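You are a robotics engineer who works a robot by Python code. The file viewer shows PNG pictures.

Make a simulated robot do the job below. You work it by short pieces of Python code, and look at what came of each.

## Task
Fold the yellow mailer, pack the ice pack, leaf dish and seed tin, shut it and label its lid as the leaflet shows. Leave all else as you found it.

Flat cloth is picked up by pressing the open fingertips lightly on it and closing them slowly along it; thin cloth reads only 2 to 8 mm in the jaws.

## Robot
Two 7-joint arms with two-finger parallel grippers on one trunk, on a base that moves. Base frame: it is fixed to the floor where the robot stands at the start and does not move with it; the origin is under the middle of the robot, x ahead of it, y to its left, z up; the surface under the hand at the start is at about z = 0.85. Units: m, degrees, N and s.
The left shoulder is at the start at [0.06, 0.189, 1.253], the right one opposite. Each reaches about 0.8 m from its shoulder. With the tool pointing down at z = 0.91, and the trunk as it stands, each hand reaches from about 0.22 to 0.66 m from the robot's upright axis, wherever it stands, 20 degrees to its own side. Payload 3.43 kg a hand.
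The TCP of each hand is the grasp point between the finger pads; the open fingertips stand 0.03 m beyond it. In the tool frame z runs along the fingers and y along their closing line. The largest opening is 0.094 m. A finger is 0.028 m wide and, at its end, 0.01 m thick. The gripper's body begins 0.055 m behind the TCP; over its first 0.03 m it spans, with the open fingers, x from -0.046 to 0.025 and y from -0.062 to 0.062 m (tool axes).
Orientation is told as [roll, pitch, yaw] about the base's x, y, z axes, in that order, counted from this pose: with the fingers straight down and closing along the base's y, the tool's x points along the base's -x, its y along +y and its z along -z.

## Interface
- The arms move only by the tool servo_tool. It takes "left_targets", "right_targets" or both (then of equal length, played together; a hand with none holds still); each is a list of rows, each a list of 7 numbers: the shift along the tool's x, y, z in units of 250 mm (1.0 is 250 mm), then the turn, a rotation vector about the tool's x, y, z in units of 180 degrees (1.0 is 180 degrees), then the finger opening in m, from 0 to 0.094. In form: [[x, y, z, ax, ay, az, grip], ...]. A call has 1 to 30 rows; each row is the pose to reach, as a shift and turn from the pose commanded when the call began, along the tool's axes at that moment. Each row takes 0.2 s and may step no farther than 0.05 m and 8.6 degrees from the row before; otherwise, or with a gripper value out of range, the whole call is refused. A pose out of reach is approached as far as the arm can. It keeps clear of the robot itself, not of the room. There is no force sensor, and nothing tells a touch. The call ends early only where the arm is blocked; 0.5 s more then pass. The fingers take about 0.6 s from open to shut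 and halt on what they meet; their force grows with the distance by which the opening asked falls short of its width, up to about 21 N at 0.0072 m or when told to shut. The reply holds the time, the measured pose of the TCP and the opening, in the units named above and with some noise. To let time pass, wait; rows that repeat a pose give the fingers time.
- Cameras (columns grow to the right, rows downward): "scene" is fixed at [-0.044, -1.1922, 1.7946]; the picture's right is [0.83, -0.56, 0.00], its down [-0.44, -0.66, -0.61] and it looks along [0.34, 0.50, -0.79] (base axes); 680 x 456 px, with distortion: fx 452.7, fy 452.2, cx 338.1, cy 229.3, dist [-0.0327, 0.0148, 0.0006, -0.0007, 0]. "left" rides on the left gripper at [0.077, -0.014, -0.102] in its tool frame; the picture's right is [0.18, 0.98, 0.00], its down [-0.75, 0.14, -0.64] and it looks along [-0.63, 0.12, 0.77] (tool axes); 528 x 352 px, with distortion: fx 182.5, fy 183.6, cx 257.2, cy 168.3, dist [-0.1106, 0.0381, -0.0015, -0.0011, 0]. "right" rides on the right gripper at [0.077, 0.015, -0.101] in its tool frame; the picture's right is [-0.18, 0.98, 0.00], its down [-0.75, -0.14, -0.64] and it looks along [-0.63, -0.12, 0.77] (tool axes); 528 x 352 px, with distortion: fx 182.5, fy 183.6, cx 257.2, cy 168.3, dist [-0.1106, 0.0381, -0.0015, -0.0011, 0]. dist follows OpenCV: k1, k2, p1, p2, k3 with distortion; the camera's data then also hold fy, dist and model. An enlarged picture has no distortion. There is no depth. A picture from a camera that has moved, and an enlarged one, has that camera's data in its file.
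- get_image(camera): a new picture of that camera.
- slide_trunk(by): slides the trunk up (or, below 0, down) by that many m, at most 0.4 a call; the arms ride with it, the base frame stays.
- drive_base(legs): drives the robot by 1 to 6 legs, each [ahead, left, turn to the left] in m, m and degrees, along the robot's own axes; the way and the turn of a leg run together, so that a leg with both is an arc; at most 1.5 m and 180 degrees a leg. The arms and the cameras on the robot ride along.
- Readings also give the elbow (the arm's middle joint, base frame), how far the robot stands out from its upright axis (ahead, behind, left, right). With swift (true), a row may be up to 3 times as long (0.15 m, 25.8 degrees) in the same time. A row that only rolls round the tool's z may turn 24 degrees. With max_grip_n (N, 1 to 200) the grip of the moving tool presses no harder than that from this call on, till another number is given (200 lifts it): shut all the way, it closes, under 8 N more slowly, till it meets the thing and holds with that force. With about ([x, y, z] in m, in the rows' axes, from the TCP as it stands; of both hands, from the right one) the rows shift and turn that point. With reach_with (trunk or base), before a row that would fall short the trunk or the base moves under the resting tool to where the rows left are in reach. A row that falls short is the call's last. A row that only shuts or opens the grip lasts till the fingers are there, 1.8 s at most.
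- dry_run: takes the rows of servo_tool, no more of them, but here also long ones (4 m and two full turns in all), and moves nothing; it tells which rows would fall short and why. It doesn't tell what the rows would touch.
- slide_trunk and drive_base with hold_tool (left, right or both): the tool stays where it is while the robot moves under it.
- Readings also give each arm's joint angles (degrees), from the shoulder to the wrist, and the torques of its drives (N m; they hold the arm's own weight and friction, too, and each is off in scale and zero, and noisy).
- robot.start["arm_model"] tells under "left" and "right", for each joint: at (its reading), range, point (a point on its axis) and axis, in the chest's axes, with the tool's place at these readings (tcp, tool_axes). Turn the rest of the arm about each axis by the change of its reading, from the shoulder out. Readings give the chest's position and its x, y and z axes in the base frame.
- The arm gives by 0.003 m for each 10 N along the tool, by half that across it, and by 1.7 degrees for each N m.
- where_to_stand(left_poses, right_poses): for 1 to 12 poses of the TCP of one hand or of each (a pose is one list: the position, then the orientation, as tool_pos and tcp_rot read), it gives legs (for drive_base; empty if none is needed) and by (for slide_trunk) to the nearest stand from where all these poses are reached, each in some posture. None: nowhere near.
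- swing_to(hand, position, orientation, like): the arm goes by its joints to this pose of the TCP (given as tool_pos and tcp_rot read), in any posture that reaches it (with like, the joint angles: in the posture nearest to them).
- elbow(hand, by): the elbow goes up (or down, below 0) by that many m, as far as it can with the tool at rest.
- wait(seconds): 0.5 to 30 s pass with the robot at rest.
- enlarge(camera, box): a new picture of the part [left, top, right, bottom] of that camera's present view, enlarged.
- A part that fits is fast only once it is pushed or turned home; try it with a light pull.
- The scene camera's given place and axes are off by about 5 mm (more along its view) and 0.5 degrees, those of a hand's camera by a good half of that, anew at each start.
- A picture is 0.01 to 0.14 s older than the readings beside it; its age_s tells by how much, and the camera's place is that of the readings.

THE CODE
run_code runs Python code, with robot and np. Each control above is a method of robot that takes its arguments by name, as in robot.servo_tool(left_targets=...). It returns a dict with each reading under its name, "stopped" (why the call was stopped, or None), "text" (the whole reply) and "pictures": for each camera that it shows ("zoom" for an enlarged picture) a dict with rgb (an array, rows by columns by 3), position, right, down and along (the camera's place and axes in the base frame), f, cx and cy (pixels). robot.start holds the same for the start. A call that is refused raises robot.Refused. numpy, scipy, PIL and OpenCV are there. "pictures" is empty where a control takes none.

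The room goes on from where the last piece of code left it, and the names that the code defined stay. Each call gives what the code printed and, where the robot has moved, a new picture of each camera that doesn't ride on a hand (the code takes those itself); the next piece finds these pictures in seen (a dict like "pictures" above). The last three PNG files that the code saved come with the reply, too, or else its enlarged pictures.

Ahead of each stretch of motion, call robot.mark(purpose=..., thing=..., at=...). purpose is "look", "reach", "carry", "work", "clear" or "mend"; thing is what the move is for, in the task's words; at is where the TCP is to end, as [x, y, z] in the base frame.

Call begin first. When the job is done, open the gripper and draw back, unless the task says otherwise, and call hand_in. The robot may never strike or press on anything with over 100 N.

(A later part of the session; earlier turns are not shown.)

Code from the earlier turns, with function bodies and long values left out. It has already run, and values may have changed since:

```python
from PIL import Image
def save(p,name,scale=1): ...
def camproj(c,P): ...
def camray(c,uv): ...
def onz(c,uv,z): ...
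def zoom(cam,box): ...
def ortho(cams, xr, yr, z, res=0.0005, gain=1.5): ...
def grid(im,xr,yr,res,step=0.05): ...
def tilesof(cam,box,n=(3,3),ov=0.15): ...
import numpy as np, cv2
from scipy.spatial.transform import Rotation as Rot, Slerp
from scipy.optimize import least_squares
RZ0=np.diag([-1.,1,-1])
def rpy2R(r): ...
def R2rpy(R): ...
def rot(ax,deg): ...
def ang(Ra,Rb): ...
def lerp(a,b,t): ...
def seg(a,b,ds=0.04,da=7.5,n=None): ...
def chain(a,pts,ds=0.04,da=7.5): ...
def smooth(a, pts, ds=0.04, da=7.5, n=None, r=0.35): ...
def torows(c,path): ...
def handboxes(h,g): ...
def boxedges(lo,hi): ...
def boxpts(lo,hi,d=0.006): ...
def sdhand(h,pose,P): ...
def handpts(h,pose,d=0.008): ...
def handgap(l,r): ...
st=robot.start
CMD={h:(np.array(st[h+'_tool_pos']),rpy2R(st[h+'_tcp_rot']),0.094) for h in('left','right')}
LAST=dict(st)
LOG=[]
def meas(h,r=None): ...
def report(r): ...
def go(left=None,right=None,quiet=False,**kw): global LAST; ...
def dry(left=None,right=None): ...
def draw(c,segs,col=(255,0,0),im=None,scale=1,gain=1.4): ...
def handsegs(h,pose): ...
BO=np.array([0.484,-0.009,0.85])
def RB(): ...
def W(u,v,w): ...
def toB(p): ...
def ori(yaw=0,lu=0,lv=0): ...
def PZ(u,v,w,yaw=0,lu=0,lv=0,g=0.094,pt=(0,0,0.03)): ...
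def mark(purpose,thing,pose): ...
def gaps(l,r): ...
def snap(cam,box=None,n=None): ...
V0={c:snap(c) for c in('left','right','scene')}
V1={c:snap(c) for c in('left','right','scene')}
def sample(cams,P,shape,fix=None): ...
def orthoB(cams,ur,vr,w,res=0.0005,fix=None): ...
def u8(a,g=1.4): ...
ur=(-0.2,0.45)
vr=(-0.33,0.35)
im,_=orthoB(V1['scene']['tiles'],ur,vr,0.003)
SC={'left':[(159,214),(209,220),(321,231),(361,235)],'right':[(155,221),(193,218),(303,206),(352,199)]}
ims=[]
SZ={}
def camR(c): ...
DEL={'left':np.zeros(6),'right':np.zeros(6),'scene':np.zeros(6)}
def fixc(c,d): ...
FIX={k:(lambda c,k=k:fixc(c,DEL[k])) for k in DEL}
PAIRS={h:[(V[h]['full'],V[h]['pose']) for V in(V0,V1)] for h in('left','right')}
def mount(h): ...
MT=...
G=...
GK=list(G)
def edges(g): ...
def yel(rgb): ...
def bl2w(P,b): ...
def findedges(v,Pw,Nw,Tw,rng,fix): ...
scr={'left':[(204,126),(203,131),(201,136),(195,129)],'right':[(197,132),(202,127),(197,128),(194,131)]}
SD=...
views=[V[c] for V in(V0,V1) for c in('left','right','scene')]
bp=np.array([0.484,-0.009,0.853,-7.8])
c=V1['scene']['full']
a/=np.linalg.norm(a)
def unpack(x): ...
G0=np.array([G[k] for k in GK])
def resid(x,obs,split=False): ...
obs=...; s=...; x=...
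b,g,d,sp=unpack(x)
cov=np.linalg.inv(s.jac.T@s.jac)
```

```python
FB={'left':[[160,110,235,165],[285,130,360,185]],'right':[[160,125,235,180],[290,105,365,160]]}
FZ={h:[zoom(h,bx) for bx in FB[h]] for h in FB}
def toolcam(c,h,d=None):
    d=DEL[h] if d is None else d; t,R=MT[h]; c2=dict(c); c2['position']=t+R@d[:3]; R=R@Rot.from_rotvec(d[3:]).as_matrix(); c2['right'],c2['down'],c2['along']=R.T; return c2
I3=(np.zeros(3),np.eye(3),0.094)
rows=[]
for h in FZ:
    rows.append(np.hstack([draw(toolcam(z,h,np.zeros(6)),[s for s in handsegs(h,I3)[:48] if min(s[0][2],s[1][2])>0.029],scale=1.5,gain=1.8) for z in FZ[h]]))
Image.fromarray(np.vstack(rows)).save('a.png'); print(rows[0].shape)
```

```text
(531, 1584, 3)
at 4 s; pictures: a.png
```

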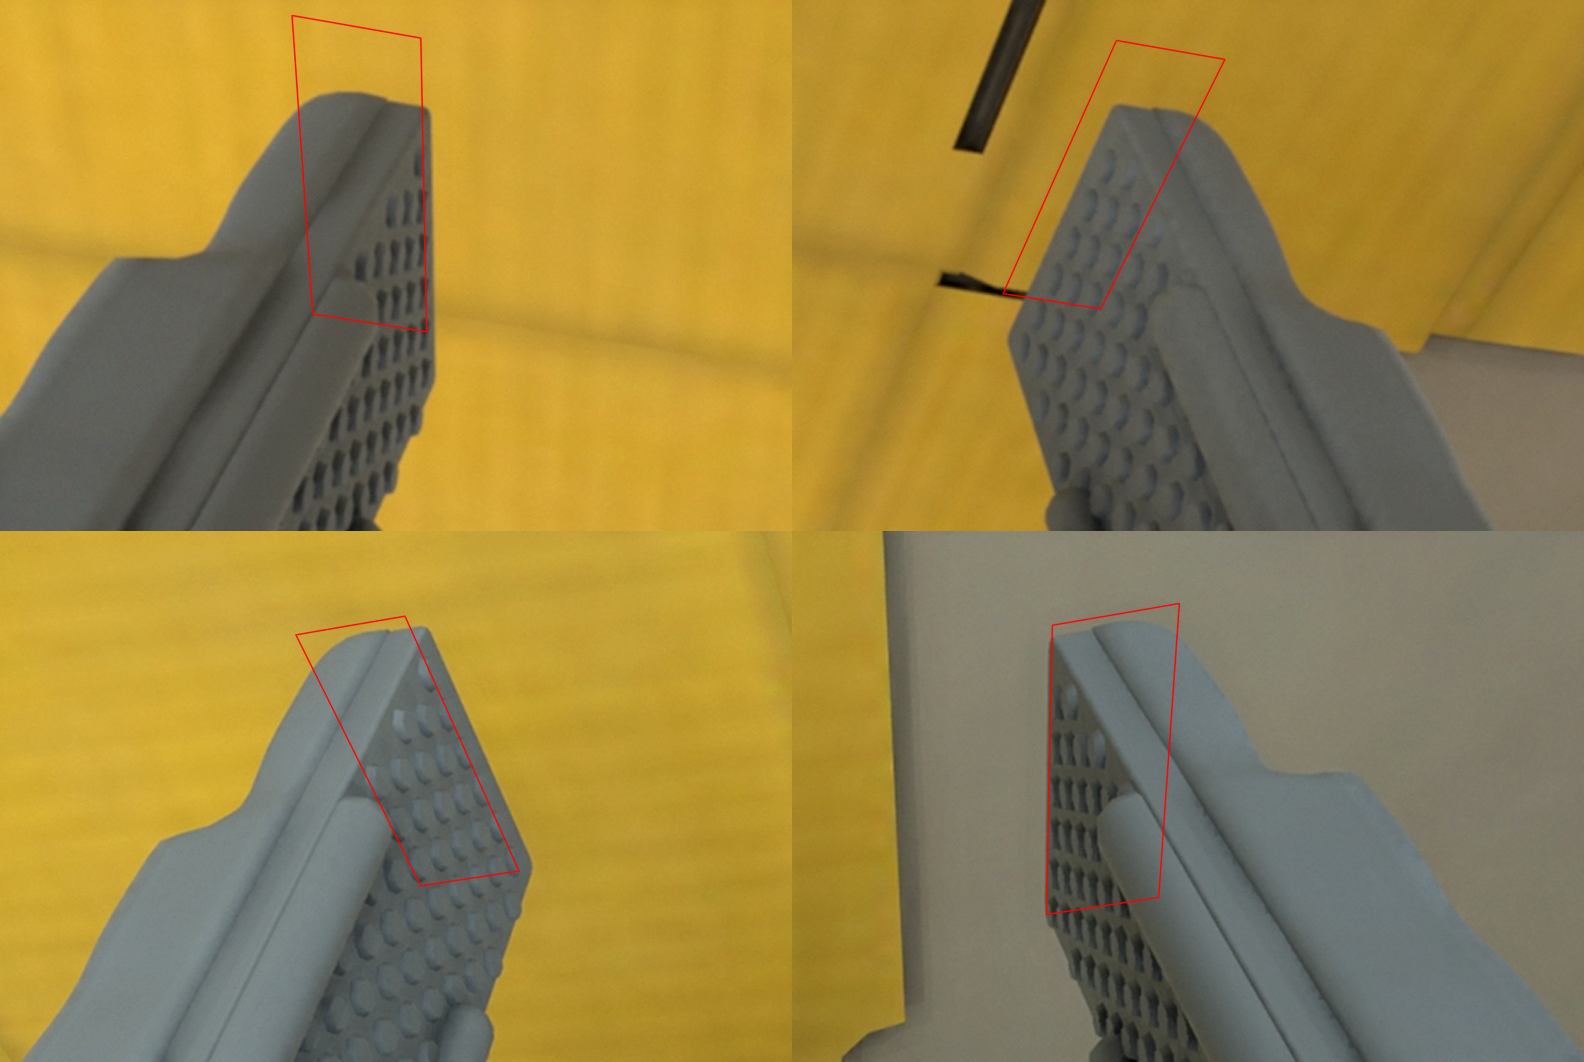

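```python
fp={'left':[[(429,108),(435,383)],[(325,103),(216,341)]],'right':[[(427,95),(532,337)],[(258,107),(254,385)]]}
FD={h:np.concatenate([camray(z,(np.array(p)+.5)/1.5-.5)@camR(z) for z,p in zip(FZ[h],fp[h])]) for h in fp}
nG=len(GK)
def resid2(x,obs,split=False):
    b,g,d,sp=unpack(x[:nx]); fw,fz,fy=x[nx:nx+3]; nu=x[nx+3:].reshape(-1,6)
    P,N=edges(g); Pw=bl2w(P,b); Nw=np.c_[N,np.zeros(len(N))]@rot('z',b[3]).T; out=[]
    for v,(good,D),n_ in zip(views,obs,nu):
        c=fixc(v['full'],d[v['cam']]+(n_ if v['cam']!='scene' else 0)); Dw=D[good]@camR(c).T; o=c['position']; Q=o+Dw*((b[2]-o[2])/Dw[:,2])[:,None]
        out.append(((Q-Pw[good])*Nw[good]).sum(1)/(0.0003/np.abs(Dw[:,2])))
    if split: return out
    for h in('left','right'):
        t,R=MT[h]; t=t+R@d[h][:3]; R=R@Rot.from_rotvec(d[h][3:]).as_matrix()
        S=np.array([[sp[0],y,sp[1]] for y in(-sp[3],-sp[2],sp[2],sp[3])]); q=(S-t)@R; q/=np.linalg.norm(q,axis=1,keepdims=True)
        out.append(((q-SD[h])/0.003).ravel()); out.append(d[h][:3]/0.003); out.append(d[h][3:]/0.005)
        S=np.array([[fw,-fy,fz],[-fw,-fy,fz],[fw,fy,fz],[-fw,fy,fz]]); q=(S-t)@R; q/=np.linalg.norm(q,axis=1,keepdims=True); out.append(((q-FD[h])/0.001).ravel())
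    out+=[d['scene'][:3]/0.006,d['scene'][3:]/0.009,(x[4:4+nG]-G0)/0.01,[(b[2]-0.853)/0.005,(fw-.014)/.0005,(fz-.03)/.0004,(fy-.047)/.0002],(nu[:,:3]/NU).ravel(),(nu[:,3:]/(NU*2.5)).ravel()]
    return np.concatenate(out)
nx=len(x); x2=np.r_[x,.014,.03,.047,np.zeros(36)]
for NU in(0.00002,0.0007):
    s=least_squares(resid2,x2,args=(obs,),loss='soft_l1',f_scale=1.5,x_scale=np.r_[[.001]*3,.1,[.001]*(len(x2)-4)]); x2=s.x
    b,g,d,sp=unpack(x2[:nx]); print('NU',NU,'cost',s.cost,[(len(r),round(float(np.median(np.abs(r))),2)) for r in resid2(x2,obs,True)])
    print(b,{k:round(float(v),4) for k,v in g.items()},sp,x2[nx:nx+3])
    for k in d: print(k,(d[k][:3]*1000).round(1),np.degrees(d[k][3:]).round(2))
    print((x2[nx+3:].reshape(-1,6)*1000).round(1)[[0,1,3,4]])
    print('sd',np.sqrt(np.diag(np.linalg.inv(s.jac.T@s.jac)))[:4])
```

```text
NU 2e-05 cost 206.22095943292192 [(92, 0.77), (86, 0.56), (134, 0.07), (86, 0.76), (75, 0.28), (125, 0.08)]
[ 0.4844015  -0.00853574  0.85158282 -7.81545734] {'sv0': 0.1166, 'sv1': 0.1211, 'su0': 0.0262, 'su1': 0.0596, 'fH': 0.1576, 'ev': 0.1993, 'iv': 0.2834, 'oa': 0.083, 'ia0': 0.0779, 'ia1': 0.0755, 'lv': 0.1816, 'tu': 0.3872, 'tv': 0.1093, 'e0': 0.1546, 'e1': 0.1523, 'l0': 0.3064, 'l1': 0.2876, 'eb': 0.085} [ 0.02300071 -0.0623798   0.02169871  0.03953898] [0.01361476 0.02969602 0.04729906]
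left [-0.2 -3.5 -2.1] [ 0.46 -0.16 -0.05]
right [ 0.5  0.5 -2.9] [ 0.07 -0.26 -0.07]
scene [ 0.2  4.3 14.6] [-0.28 -0.13 -0.21]
[[-0.  -0.3 -0.   0.1 -0.  -0. ]
 [ 0.   0.   0.  -0.   0.  -0. ]
 [ 0.   0.7  0.  -0.1  0.   0. ]
 [ 0.  -0.   0.  -0.   0.   0. ]]
sd [0.00026012 0.00012716 0.00060889 0.03804845]
NU 0.0007 cost 24.2275529519545 [(92, 0.16), (86, 0.15), (134, 0.08), (86, 0.13), (75, 0.13), (125, 0.08)]
[ 0.48596421 -0.00820924  0.8498259  -7.88236282] {'sv0': 0.1171, 'sv1': 0.1215, 'su0': 0.0264, 'su1': 0.06, 'fH': 0.1585, 'ev': 0.2001, 'iv': 0.2848, 'oa': 0.083, 'ia0': 0.0784, 'ia1': 0.0759, 'lv': 0.1824, 'tu': 0.3895, 'tv': 0.1099, 'e0': 0.1556, 'e1': 0.1533, 'l0': 0.3084, 'l1': 0.2896, 'eb': 0.085} [ 0.02375436 -0.06202915  0.02138708  0.03898384] [0.0135774  0.02995001 0.04700371]
left [-0.1 -4.6 -0.8] [ 0.12 -0.14 -0.  ]
right [ 0.2  0.2 -2.7] [ 0.07 -0.34 -0.07]
scene [-0.1  6.   7.3] [-0.33 -0.04 -0.17]
[[-0.6 -0.4 -1.1  1.8 -0.1  0.1]
 [ 0.2  0.2 -0.  -1.1 -0.5 -0.1]
 [ 0.4  1.1  0.1 -0.3 -0.3 -0.6]
 [ 0.2 -0.5  0.7 -0.2 -0.3 -0.3]]
sd [0.00064982 0.00054472 0.00096431 0.07267795]
at 4 s; pictures: none, as the robot has not moved
```

```python
DEL.update({k:v.copy() for k,v in d.items()}); GB=dict(g)
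# the start pose was commanded straight down: take the reading's noise out of my record of the command
for h in CMD:
    p0=np.array(st[h+'_tool_pos']); E=RZ0@rpy2R(st[h+'_tcp_rot']).T
    CMD[h]=(p0+E@(CMD[h][0]-p0),E@CMD[h][1],CMD[h][2])
def camtool(h,c):
    t,R=MT[h]; Rt=camR(c)@R.T; return np.array(c['position'])-Rt@t,Rt
for h in CMD:
    e=[np.zeros(3),camtool(h,V0[h]['full'])[0]-np.array(st[h+'_tool_pos']),meas(h)[0]-CMD[h][0],camtool(h,V1[h]['full'])[0]-CMD[h][0]]
    print(h,(np.array(e)*1000).round(1).tolist()); CMD[h]=(CMD[h][0]+np.mean(e,0),)+CMD[h][1:]
AM=st['arm_model']
def fk(h,q,r=None):
    r=r or LAST; m=AM[h]; R=np.eye(3); t=np.zeros(3); pts=[];axs=[]
    for i in range(7):
        a=R@np.array(m['axis'][i]); p=R@np.array(m['point'][i])+t; pts.append(p); axs.append(a/np.linalg.norm(a))
        Q=rot(a,q[i]-m['at'][i]); R=Q@R; t=Q@(t-p)+p
    C=np.array(r['chest axes']).T; o=np.array(r['chest position'])
    return C@(R@np.array(m['tcp'])+t)+o, C@R@np.array(m['tool_axes']).T, np.array(pts)@C.T+o, np.array(axs)@C.T
def grav(h,r):
    p,R,pts,axs=fk(h,r[h+'_joint angles'],r); cs=[(pts[1]+pts[2])/2,(pts[2]+pts[3])/2,(pts[3]+pts[5])/2,pts[5],p-R[:,2]*0.1]; first=[1,2,3,4,6]
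    return np.array([[(np.cross(c-pts[j],[0,0,9.81])@axs[j] if j<=f else 0) for c,f in zip(cs,first)] for j in range(7)])
FREE={'left':[st,LOG[0]],'right':[st,LOG[0]]}
def masses():
    A=np.concatenate([grav(h,r) for h in FREE for r in FREE[h]]); y=np.concatenate([r[h+'_joint torques'] for h in FREE for r in FREE[h]])
    return np.linalg.solve(A.T@A+0.05*np.eye(5),A.T@y+0.05*np.array([1,1,.8,.4,1.])),A,y
MS,A_,y_=masses(); print(MS,(A_@MS-y_).round(2).reshape(-1,7))
def force(h,r=None,ref=None):
    r=r or LAST; t=np.array(r[h+'_joint torques'])-grav(h,r)@MS
    if ref is not None: t=t-(np.array(ref[h+'_joint torques'])-grav(h,ref)@MS)
    p,R,pts,axs=fk(h,r[h+'_joint angles'],r); p=p+R[:,2]*0.025; J=np.cross(axs,p-pts); w=np.array([1,.7,1,1.5,2,2,0])
    F=np.linalg.lstsq(J*w[:,None],-t*w,rcond=None)[0]; return (F@RB()).round(1)   # force on the hand, box axes
BO=np.array([0.4860,-0.0082,0.8485]); BY=-7.88
Lp=PZ(0.02,0.05,0.010); Rp=PZ(-0.166,-0.085,0.012,yaw=90,lu=6,pt=(0,0.047,0.03))
pl=smooth(CMD['left'],[Lp],ds=0.025)+seg(Lp,PZ(0.02,0.05,-0.001),n=3); pr=smooth(CMD['right'],[Rp],n=6)
mark('reach','yellow mailer',pl[-1]); go(pl,pr)
print(force('left',ref=LOG[0]),force('right',ref=LOG[0]))
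```

```text
left [[0.0, 0.0, 0.0], [1.8, 1.2, -1.0], [-0.3, 0.9, 0.4], [-0.9, 1.0, -0.8]]
right [[0.0, 0.0, 0.0], [1.1, -0.8, -0.7], [0.0, -0.6, -0.6], [1.9, -0.6, 0.5]]
[-2.30547468  0.99041435  3.69676976 -0.39864871  0.49100843] [[-0.42 -0.35  0.66 -0.43 -0.08  0.04 -0.11]
 [-0.51  0.09  0.29 -0.7  -0.03 -0.09 -0.13]
 [-0.25 -0.14  0.11  0.3   0.08  0.13 -0.09]
 [-0.06 -0.02 -0.21  0.31  0.15  0.21 -0.1 ]]
t 5.6 stopped None
  left [0.5129 0.0392 0.8824] [0.0, -0.1, -7.7] gap 0.0941 | meas-cmd mm [0.2 0.6 4.9] deg 0.2 
     q [-18.3, 66.4, 16.1, 66.7, 0.0, 30.7, 10.7] tau [0.32, -10.69, -8.04, -2.32, 0.24, -0.84, 0.0]
  right [ 0.351  -0.076   0.8953] [-6.1, 0.0, 82.2] gap 0.0941 | meas-cmd mm [-2.1 -0.4  0.1] deg 0.1 
     q [-23.3, 22.0, 69.2, 79.9, -39.0, 4.7, -20.2] tau [0.45, -10.0, -8.05, -1.81, -0.02, -0.28, 0.09]
[-4.1  1.4 12.9] [-0.6  0.4  0.9]
at 6 s; pictures: scene
```

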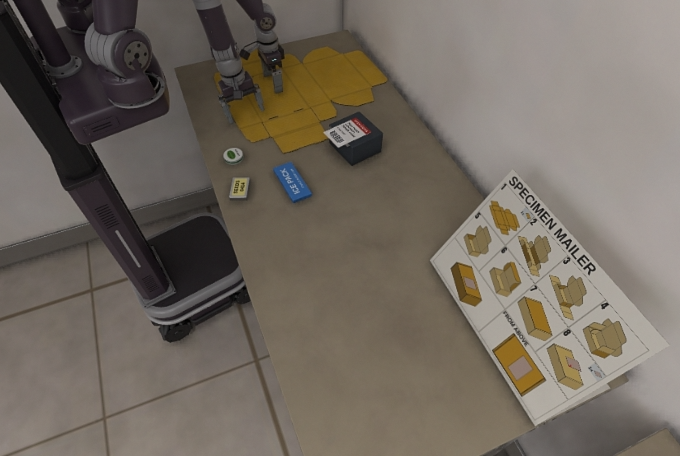

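```python
V2={c:snap(c) for c in('left','right')}
for h in V2: print(h,camtool(h,V2[h]['full'])[0],meas(h)[0],CMD[h][0])
views=[V[c] for V in(V0,V1) for c in('left','right','scene')]+[V2['right']]
_r2=resid2
def resid3(x,obs): return np.r_[_r2(x,obs),(x[2]-0.8527)/0.0004]
x2=np.r_[x2[:nx+3+36],np.zeros(6)]; NU=0.0008
for rng in(0.004,0.0025):
    b,g,d,sp=unpack(x2[:nx]); DEL.update({k:v.copy() for k,v in d.items()}); P,N=edges(g); Pw=bl2w(P,b); Nw=np.c_[N,np.zeros(len(N))]@rot('z',b[3]).T; Tw=np.cross(Nw,[0,0,1]); nu=x2[nx+3:].reshape(-1,6)
    obs=[]
    for v,n_ in zip(views,nu):
        obs.append(findedges(v,Pw,Nw,Tw,rng,lambda c:fixc(c,DEL[v['cam']]+n_)))
    s=least_squares(resid3,x2,args=(obs,),loss='soft_l1',f_scale=1.5,x_scale=np.r_[[.001]*3,.1,[.001]*(len(x2)-4)]); x2=s.x
b,g,d,sp=unpack(x2[:nx]); DEL.update({k:v.copy() for k,v in d.items()}); GB=dict(g)
print(s.cost,[(len(r),round(float(np.median(np.abs(r))),2)) for r in resid2(x2,obs,True)]); print(b,{k:round(float(v),4) for k,v in g.items()})
for k in d: print(k,(d[k][:3]*1000).round(1),np.degrees(d[k][3:]).round(2))
nu=x2[nx+3:].reshape(-1,6); print((nu*1000).round(1)[[0,1,3,4,6]])
BO=np.array([b[0],b[1],0.8497]); BY=b[3]
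c=fixc(V2['right']['full'],nu[6]); p,R=camtool('right',c); print('R pad edge in box frame',toB(p+R@[0,.047,.03]),'cmd',toB(CMD['right'][0]+CMD['right'][1]@[0,.047,.03]))
z=zoom('right',[260,70,410,170]); Image.fromarray(draw(FIX['right'](z),[(W(-g['fH'],-.125,.003),W(-g['fH'],0,.003))],scale=2)).save('a.png')
```

```text
left [0.51235683 0.0400317  0.88366929] [0.5129 0.0392 0.8824] [0.51266609 0.03858589 0.8775    ]
right [ 0.35382444 -0.07596164  0.89614846] [ 0.351  -0.076   0.8953] [ 0.35310899 -0.0756174   0.89524849]
35.85524405265383 [(96, 0.16), (89, 0.11), (141, 0.14), (89, 0.26), (76, 0.14), (129, 0.15), (57, 0.15)]
[ 0.48557556 -0.00877822  0.85217102 -7.91541745] {'sv0': 0.1167, 'sv1': 0.1212, 'su0': 0.0263, 'su1': 0.0599, 'fH': 0.158, 'ev': 0.1994, 'iv': 0.2839, 'oa': 0.083, 'ia0': 0.0783, 'ia1': 0.0757, 'lv': 0.182, 'tu': 0.3883, 'tv': 0.1097, 'e0': 0.1553, 'e1': 0.1529, 'l0': 0.3074, 'l1': 0.2884, 'eb': 0.085}
left [-0.1 -4.3 -2.1] [ 0.08 -0.13  0.01]
right [ 0.2  0.7 -3.9] [ 0.07 -0.33 -0.06]
scene [-1.4  3.9  9.4] [-0.33 -0.02 -0.14]
[[-0.9 -0.3 -1.1  1.5 -0.3  0.2]
 [ 0.7  0.7  0.3 -0.9 -0.4 -0.2]
 [-0.2  1.6 -0.2 -0.7 -0.8 -0.5]
 [-0.   0.   0.3 -0.6 -0.2 -0.1]
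 [ 1.2  0.5 -0.5 -0.8  0.8  0.3]]
R pad edge in box frame [-0.16620176 -0.0844365   0.01238129] cmd [-0.16560666 -0.08447143  0.0108    ]
at 6 s; pictures: a.png
```

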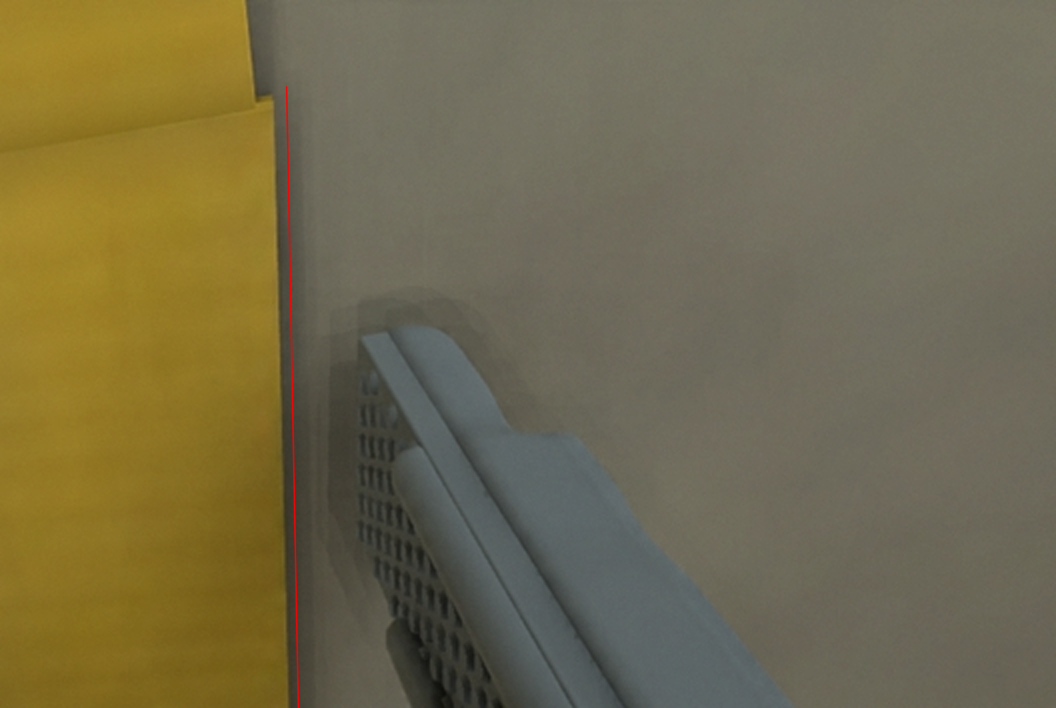

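```python
A_=0.082; Bv=0.125
def tipR(u,v,w,lu,g=0.094): return PZ(u,v,w,yaw=90,lu=lu,g=g,pt=(0,g/2,0.03))
def arcF(th,r,lu,v=-0.085,drop=0.0015):
    t=np.radians(th); return tipR(-A_-r*np.cos(t),v,0.0015+r*np.sin(t)-drop,lu)
REFR=LAST
pr=[tipR(-0.164,-0.085,0.004,6),tipR(-0.163,-0.085,-0.0006,6),tipR(-0.159,-0.085,-0.0008,6),tipR(-0.1555,-0.085,-0.0006,6),tipR(-0.155,-0.085,-0.0004,6)]
pr+=[arcF(th,r,lu) for th,r,lu in[(2,.073,6.5),(5,.073,8),(9,.073,10),(14,.073,13),(19,.0727,16),(25,.072,19),(31,.070,21),(35,.068,22)]]
print(gaps([CMD['left']],pr))
mark('work','yellow mailer front wall',pr[-1]); go(right=pr)
print(force('left',ref=LOG[0]),force('right',ref=REFR))
def look(*specs,name='a.png',w=800,gain=1.4,segs=None):
    ims=[]
    for cam,box in specs:
        z=zoom(cam,box) if box else robot.get_image(camera=cam)['pictures'][cam]
        sc=w/z['rgb'].shape[1]; ims.append(draw(FIX[cam](z),segs or [],scale=sc,gain=gain if cam=='scene' else 1.2))
    h=max(i.shape[0] for i in ims); ims=[np.pad(i,((0,h-i.shape[0]),(0,w-i.shape[1]),(0,0))) for i in ims]
    if len(ims)>2 and len(ims)%2: ims.append(ims[0]*0)
    Image.fromarray(np.vstack([np.hstack(ims[i:i+2]) for i in range(0,len(ims),2)])).save(name)
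look(('right',[130,0,460,220]),('scene',[190,55,340,155]))
```

```text
(np.float64(0.0531), 'cam', 4)
t 8.6 stopped None
  left [0.5132 0.0388 0.8825] [0.1, -0.1, -7.6] gap 0.0941 | meas-cmd mm [0.5 0.2 5. ] deg 0.3 
     q [-18.3, 66.8, 16.1, 66.3, 0.0, 30.6, 10.8] tau [0.35, -10.12, -6.92, -1.69, 0.12, -0.32, -0.03]
  right [ 0.3683 -0.078   0.9347] [-21.9, -0.1, 82.1] gap 0.0941 | meas-cmd mm [-1.2  0.5  0.6] deg 0.1 
     q [-27.8, -4.0, 96.3, 70.2, -92.8, 12.7, 36.5] tau [-0.29, -7.44, -9.01, -2.65, -0.2, 0.21, 0.09]
[-2.3  0.8 12.8] [-0.4  0.1  0.5]
at 9 s; pictures: scene, a.png
```

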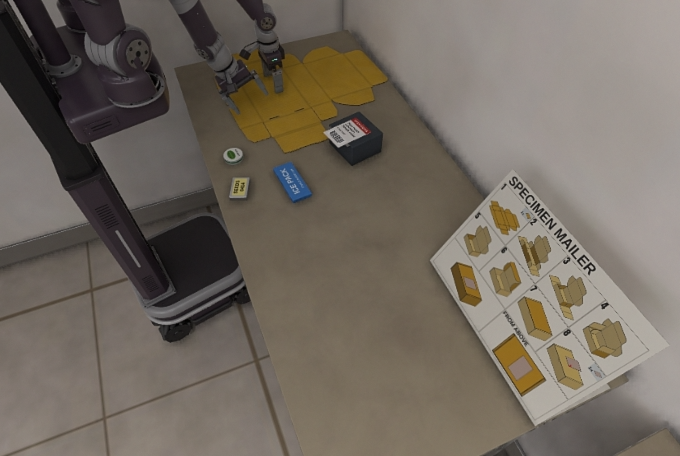

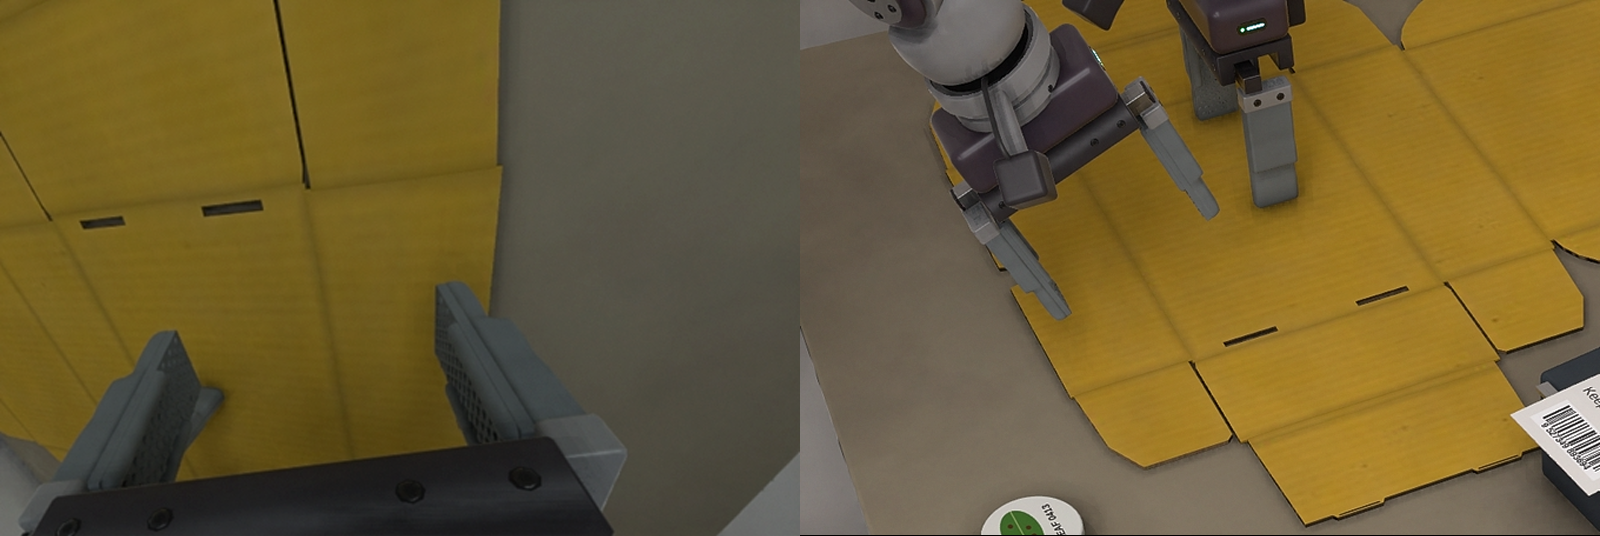

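```python
def fitblank(vs,b0,sel=None,rngs=(0.006,0.003,0.002)):
    b=np.array(b0,float); P,N=edges(GB)
    if sel is not None: k=sel(P); P,N=P[k],N[k]
    for rng in rngs:
        Pw=bl2w(P,b); Nw=np.c_[N,np.zeros(len(N))]@rot('z',b[3]).T; Tw=np.cross(Nw,[0,0,1])
        ob=[findedges(v,Pw,Nw,Tw,rng,FIX[v['cam']]) for v in vs]
        def f(y,full=False):
            bb=[y[0],y[1],b[2],y[2]]; Pw=bl2w(P,bb); out=[]
            for v,(good,D) in zip(vs,ob):
                c=FIX[v['cam']](v['full']); Dw=D@camR(c).T; o=c['position']; Q=o+Dw*((b[2]-o[2])/Dw[:,2])[:,None]
                r=((Q-Pw)*Nw).sum(1); out.append(np.where(good,r,np.nan) if full else r[good]/0.0004)
            return out if full else np.concatenate(out)
        s=least_squares(f,b[[0,1,3]],loss='cauchy',x_scale=[.001,.001,.1]); b[[0,1,3]]=s.x
    return b,P,f(s.x,True)
bp=np.array([BO[0],BO[1],0.8522,BY])
V3={c:snap(c) for c in('right','scene')}
for v in(V1['scene'],V3['scene'],V3['right']):
    b,P,r=fitblank([v],bp); k=(np.abs(P[:,0]+GB['fH'])<1e-6)&(P[:,1]<0); print(v['cam'],b.round(4),(r[0][k]*1000).round(1))
```

```text
scene [ 0.4856 -0.0088  0.8522 -7.9171] [-0. -0. -0. -0. -0.  0.  0.  0.  0.  0.]
scene [ 0.4873 -0.0096  0.8522 -7.4473] [0. 0. 0. 0. 0. 0. 0. 0. 0. 0.]
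right [ 0.4871 -0.0111  0.8522 -7.5344] [nan nan nan nan nan 0.5 0.5 0.5 0.5 0.5]
at 9 s; pictures: 253_zoom.png, 254_zoom.png, 255_zoom.png
```

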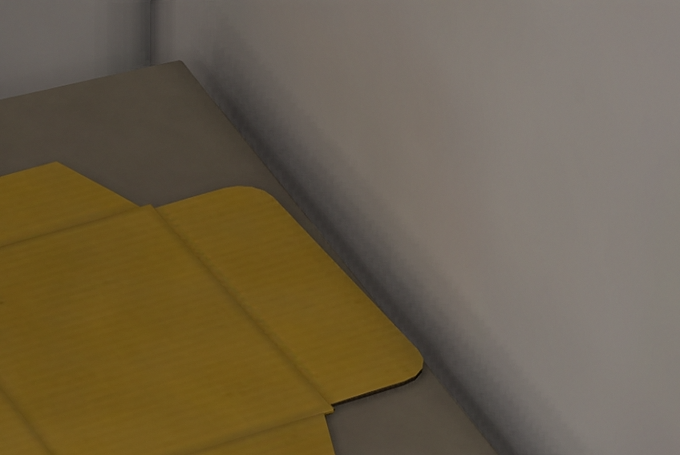

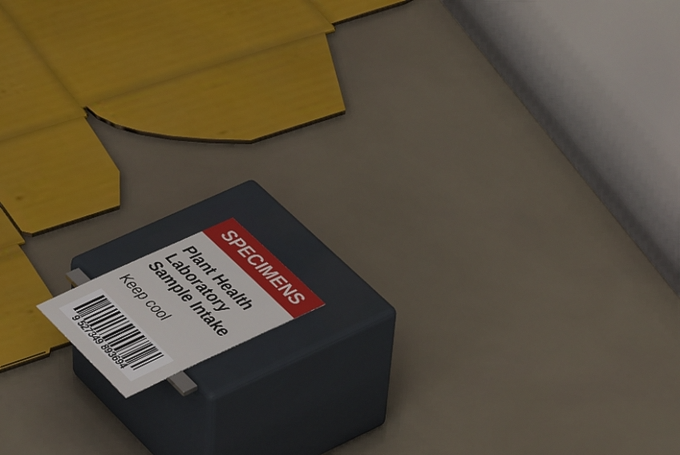

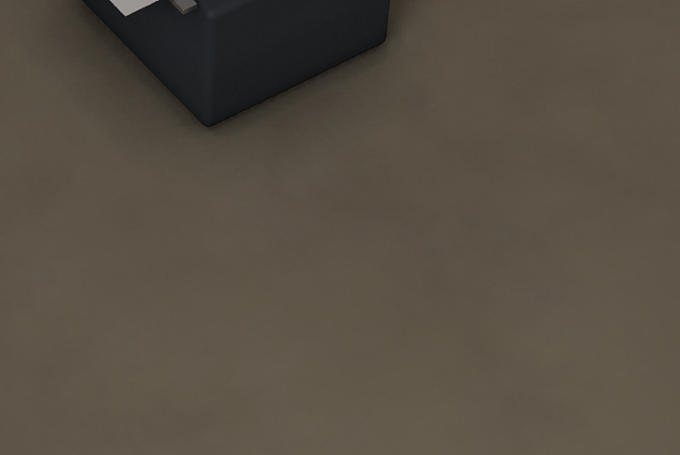

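```python
def tiny(): Image.new('RGB',(8,8)).save('t.png')
BO=np.array([0.4873,-0.0097,0.8497]); BY=-7.45
Lc=CMD['left']; Lp=(Lc[0]+RB()@[-0.0015,0,-0.003],Lc[1],Lc[2])
a=tipR(-0.163,-0.085,0.014,8); b_=tipR(-0.1615,-0.085,-0.0001,8)
pr=smooth(CMD['right'],[a,tipR(-0.162,-0.085,0.003,8)],ds=0.02,da=5)+[b_]; pr+=[(b_[0],b_[1],0.070)]
mark('mend','yellow mailer front wall',b_); go(seg(Lc,Lp,n=3),pr,max_grip_n=5)
print(force('left',ref=LOG[0]),force('right',ref=REFR))
look(('right',[260,70,410,170]),('scene',[205,85,275,132]))
```

```text
t 12.2 stopped None
  left [0.5134 0.0389 0.8825] [0.0, -0.4, -7.6] gap 0.094 | meas-cmd mm [2.2 0.1 8. ] deg 0.5 
     q [-18.3, 66.9, 16.1, 66.3, -0.1, 30.4, 10.8] tau [-0.01, -7.25, -3.32, 0.95, 0.14, 0.25, 0.02]
  right [ 0.3529 -0.0785  0.8861] [-7.5, 0.1, 82.7] gap 0.0723 | meas-cmd mm [-5.3  0.   0.3] deg 0.5 
     q [-23.3, 25.3, 68.4, 79.6, -84.5, 4.0, 24.9] tau [0.73, -12.34, -10.04, -4.22, -0.13, 0.48, 0.15]
[ 1.2  0.8 17.7] [-5.8 -0.1  0.3]
at 12 s; pictures: scene, a.png
```

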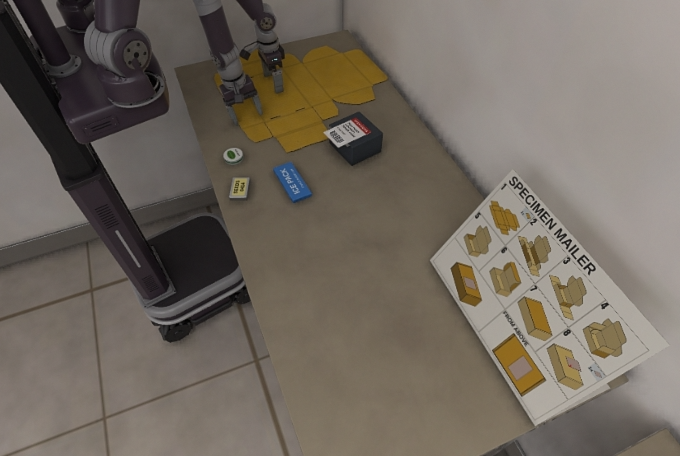

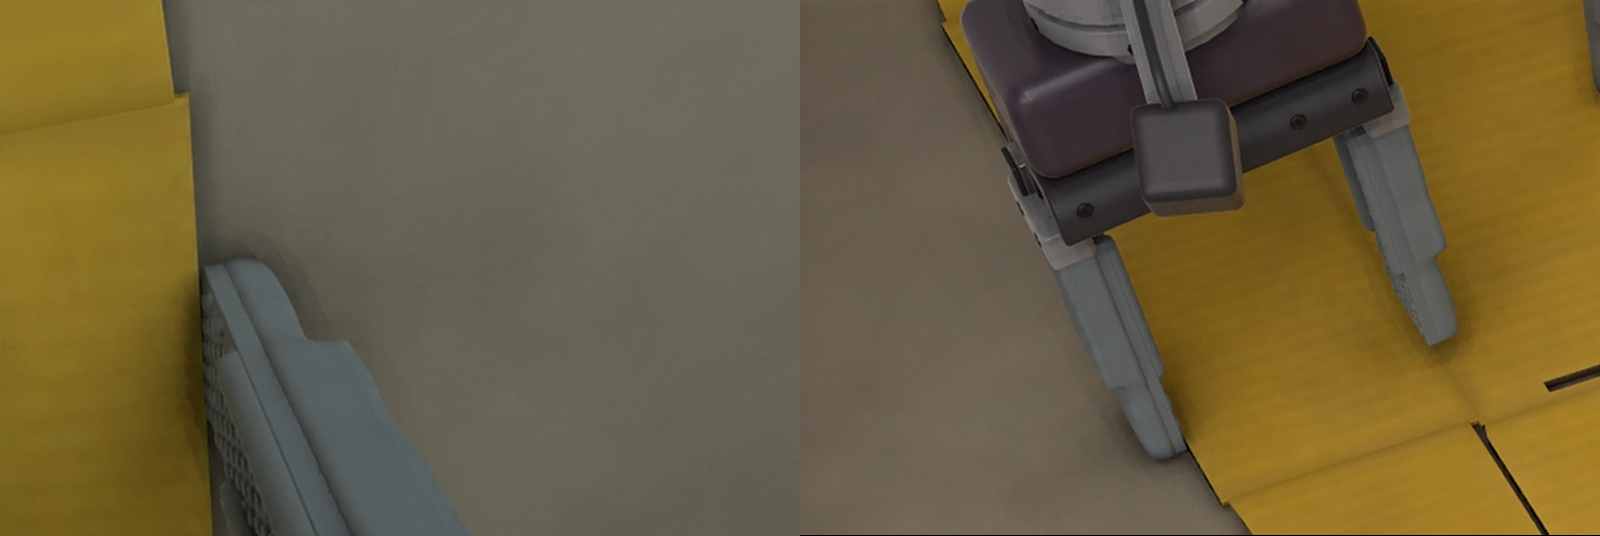

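```python
c0=CMD['right']
def arcmove(c0,th,L=0.076,ex=0.0,g=None):
    t=np.radians(th); return (c0[0]+RB()@np.array([L*(1-np.cos(t))+ex,0,L*np.sin(t)]),c0[1],c0[2] if g is None else g)
pr=[arcmove(c0,th,ex=0.002*th/30) for th in(2,5,9,14,19,25,30)]
mark('work','yellow mailer front wall',pr[-1]); go(right=pr)
print(force('left',ref=LOG[0]),force('right',ref=REFR))
look(('right',[130,0,460,220]),('scene',[190,55,340,155]))
```

```text
t 14.7 stopped None
  left [0.5134 0.0389 0.8825] [0.0, -0.4, -7.6] gap 0.094 | meas-cmd mm [2.2 0.1 8. ] deg 0.5 
     q [-18.3, 66.8, 16.1, 66.4, -0.1, 30.4, 10.8] tau [0.12, -7.02, -3.96, 0.36, 0.12, 0.01, -0.03]
  right [ 0.3699 -0.0795  0.9251] [-7.8, -0.2, 82.6] gap 0.0703 | meas-cmd mm [-0.3  0.6  1.3] deg 0.3 
     q [-21.9, 26.0, 54.2, 92.3, -82.3, 3.8, 21.3] tau [0.03, -10.98, -8.21, -1.76, -0.05, -0.09, 0.06]
[-0.3  0.9 18.5] [ 0.3  0.1 -1.6]
at 15 s; pictures: scene, a.png
```

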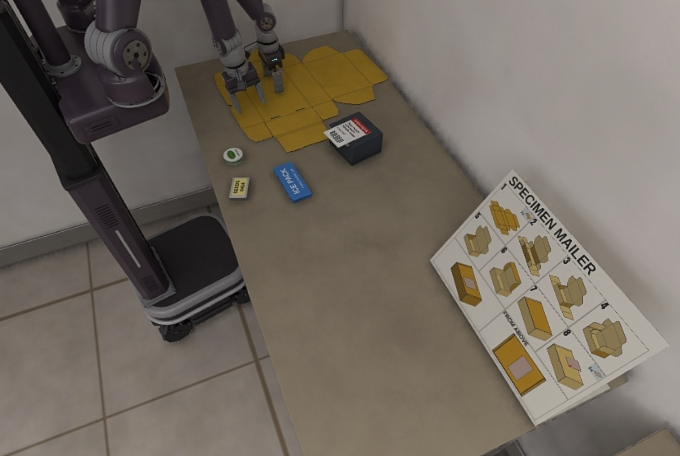

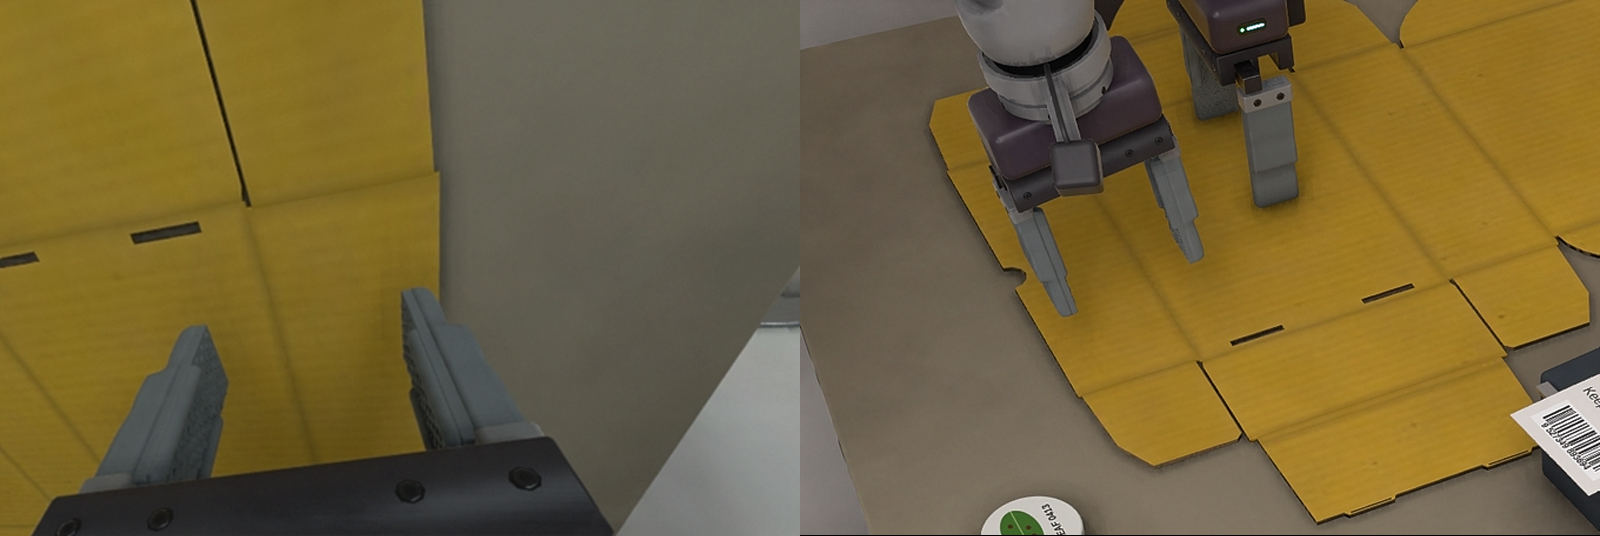

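```python
bp=np.array([BO[0],BO[1],0.8522,BY])
V3={c:snap(c) for c in('right','scene')}
for v in(V3['scene'],V3['right']):
    b,P,r=fitblank([v],bp,sel=lambda P:P[:,0]>-0.081); print(v['cam'],b.round(4))
    if v['cam']=='scene': bs=b
P,N=edges(GB); k=P[:,0]<-0.085; P,N=P[k],N[k]; Pw=bl2w(P,bs); Nw=np.c_[N,np.zeros(len(N))]@rot('z',bs[3]).T
v=V3['scene']; good,D=findedges(v,Pw,Nw,np.cross(Nw,[0,0,1]),0.008,FIX['scene']); c=FIX['scene'](v['full']); Dw=D@camR(c).T; o=c['position']; Q=o+Dw*((bs[2]-o[2])/Dw[:,2])[:,None]
print([(tuple(p.round(3).tolist()),round(float(e*1000),1)) for p,e,gd in zip(P,((Q-Pw)*Nw).sum(1),good) if gd][::3])
look(('scene',[225,110,275,143]),('scene',[205,70,255,103]))
```

```text
scene [ 0.4894 -0.01    0.8522 -6.5555]
right [ 0.4872 -0.011   0.8522 -6.1576]
[((-0.125, 0.199), 0.8), ((-0.154, 0.147), -0.0), ((-0.158, 0.02), -0.2), ((-0.158, 0.053), -0.2), ((-0.158, 0.087), -0.2), ((-0.158, 0.12), -0.0), ((-0.115, -0.199), -0.6), ((-0.155, -0.135), -0.2), ((-0.153, -0.17), -0.4), ((-0.158, -0.042), -0.4), ((-0.158, -0.076), -0.2), ((-0.158, -0.109), -0.2)]
at 15 s; pictures: a.png
```

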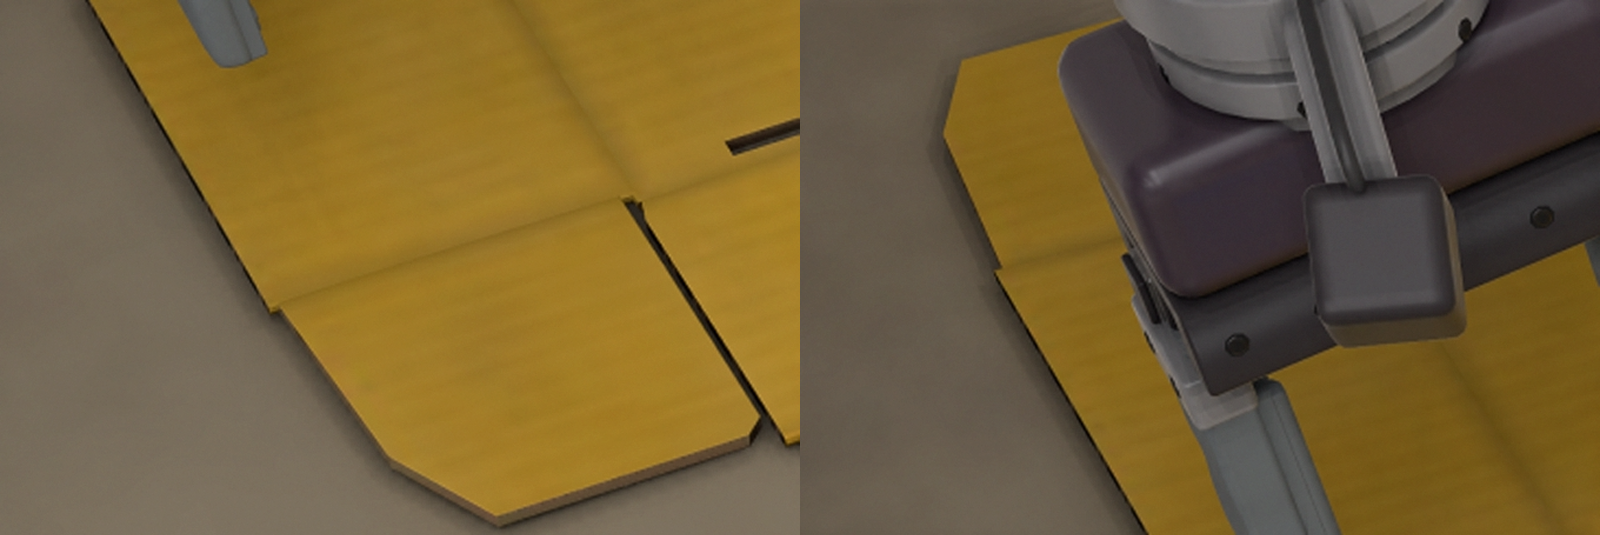

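```python
BO=np.array([bs[0],bs[1],0.8497]); BY=bs[3]
def orthoW(v,xr,yr,z,res=0.0005):
    xs=np.arange(xr[1],xr[0],-res); ys=np.arange(yr[1],yr[0],-res); X,Y=np.meshgrid(xs,ys,indexing='ij')
    return sample(v['tiles'],np.stack([X,Y,np.full_like(X,z)],-1).reshape(-1,3),X.shape,FIX[v['cam']])[0]
V4=snap('scene',[160,20,420,225],(3,3))
xr=(0.1,0.72); yr=(-0.5,0.4)
Image.fromarray(grid(u8(orthoW(V4,xr,yr,0.85,0.0006)),xr,yr,0.0006)).save('a.png')
Sf=FIX['scene'](V4['full']); print(onz(Sf,[[0,272],[110,244],[210,215]],0.0))
```

```text
[[-7.38946494e-01  5.98178582e-01  0.00000000e+00]
 [-2.59591056e-01  4.69299855e-01 -2.22044605e-16]
 [ 2.20018534e-01  3.64607907e-01  0.00000000e+00]]
at 15 s; pictures: a.png
```

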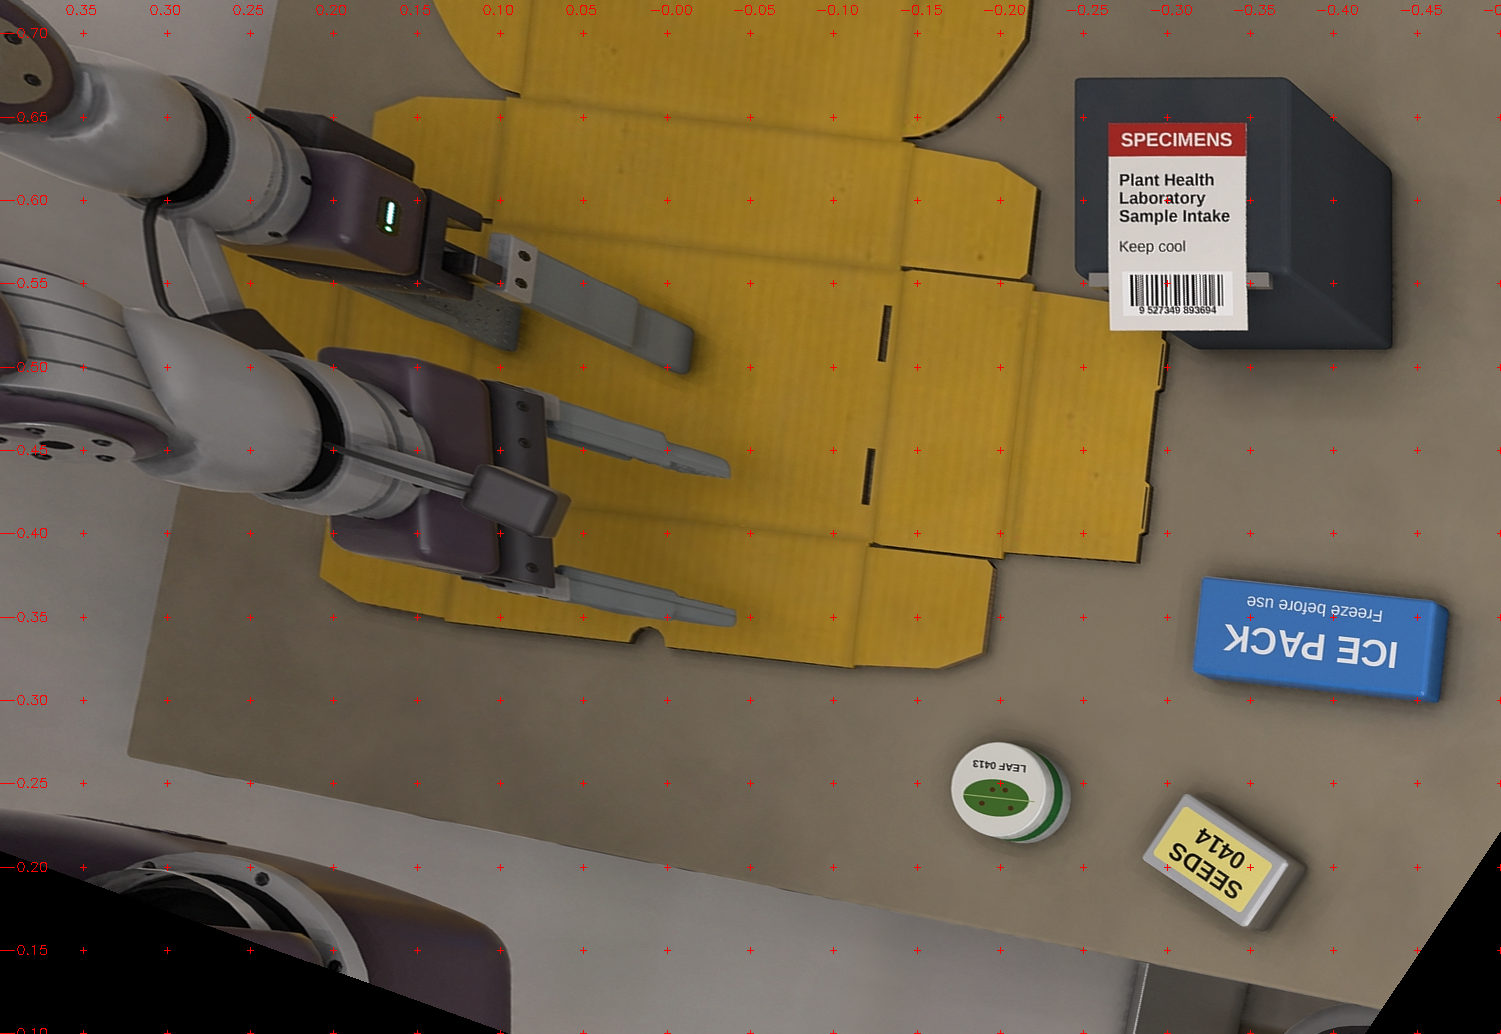

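```python
v0=-0.055
a=tipR(-0.163,v0,0.016,2.5); b_=tipR(-0.1602,v0,-0.002,2.5); c0=tipR(-0.154,v0,-0.002,2.5)
pr=smooth(CMD['right'],[a,tipR(-0.161,v0,0.005,2.5)],ds=0.02,da=5)+[b_,lerp(b_,c0,0.6),c0]
def arcp(th,r):
    t=np.radians(th); return tipR(-A_-r*np.cos(t),v0,r*np.sin(t),2.5)
pr+=[arcp(th,r) for th,r in[(3,.0718),(13,.0712),(28,.070),(43,.0688),(55,.068)]]
print(gaps([CMD['left']],pr))
mark('mend','yellow mailer front wall',pr[-1]); go(right=pr,max_grip_n=200)
print(force('left',ref=LOG[0]),force('right',ref=REFR))
look(('right',[130,0,460,220]),('scene',[190,55,340,155]))
```

```text
(np.float64(0.0246), 'cam', 11)
t 18.3 stopped None
  left [0.5131 0.0386 0.883 ] [0.0, -0.7, -7.5] gap 0.0939 | meas-cmd mm [ 1.9 -0.2  8.5] deg 0.8 
     q [-18.3, 66.6, 14.3, 68.5, -0.2, 29.9, 10.9] tau [-0.68, -6.58, -2.73, 1.96, 0.3, 1.26, 0.02]
  right [ 0.4017 -0.0547  0.9375] [-1.2, 0.4, 83.9] gap 0.0939 | meas-cmd mm [-6.6  1.4  0.1] deg 1.4 
     q [-21.9, 46.5, 16.5, 104.7, -4.3, 11.4, -57.7] tau [1.4, -15.05, -11.55, -6.4, 0.05, -2.92, 0.29]
[ 5.1  1.4 15.1] [-10.   -2.9   3.7]
at 18 s; pictures: scene, a.png
```

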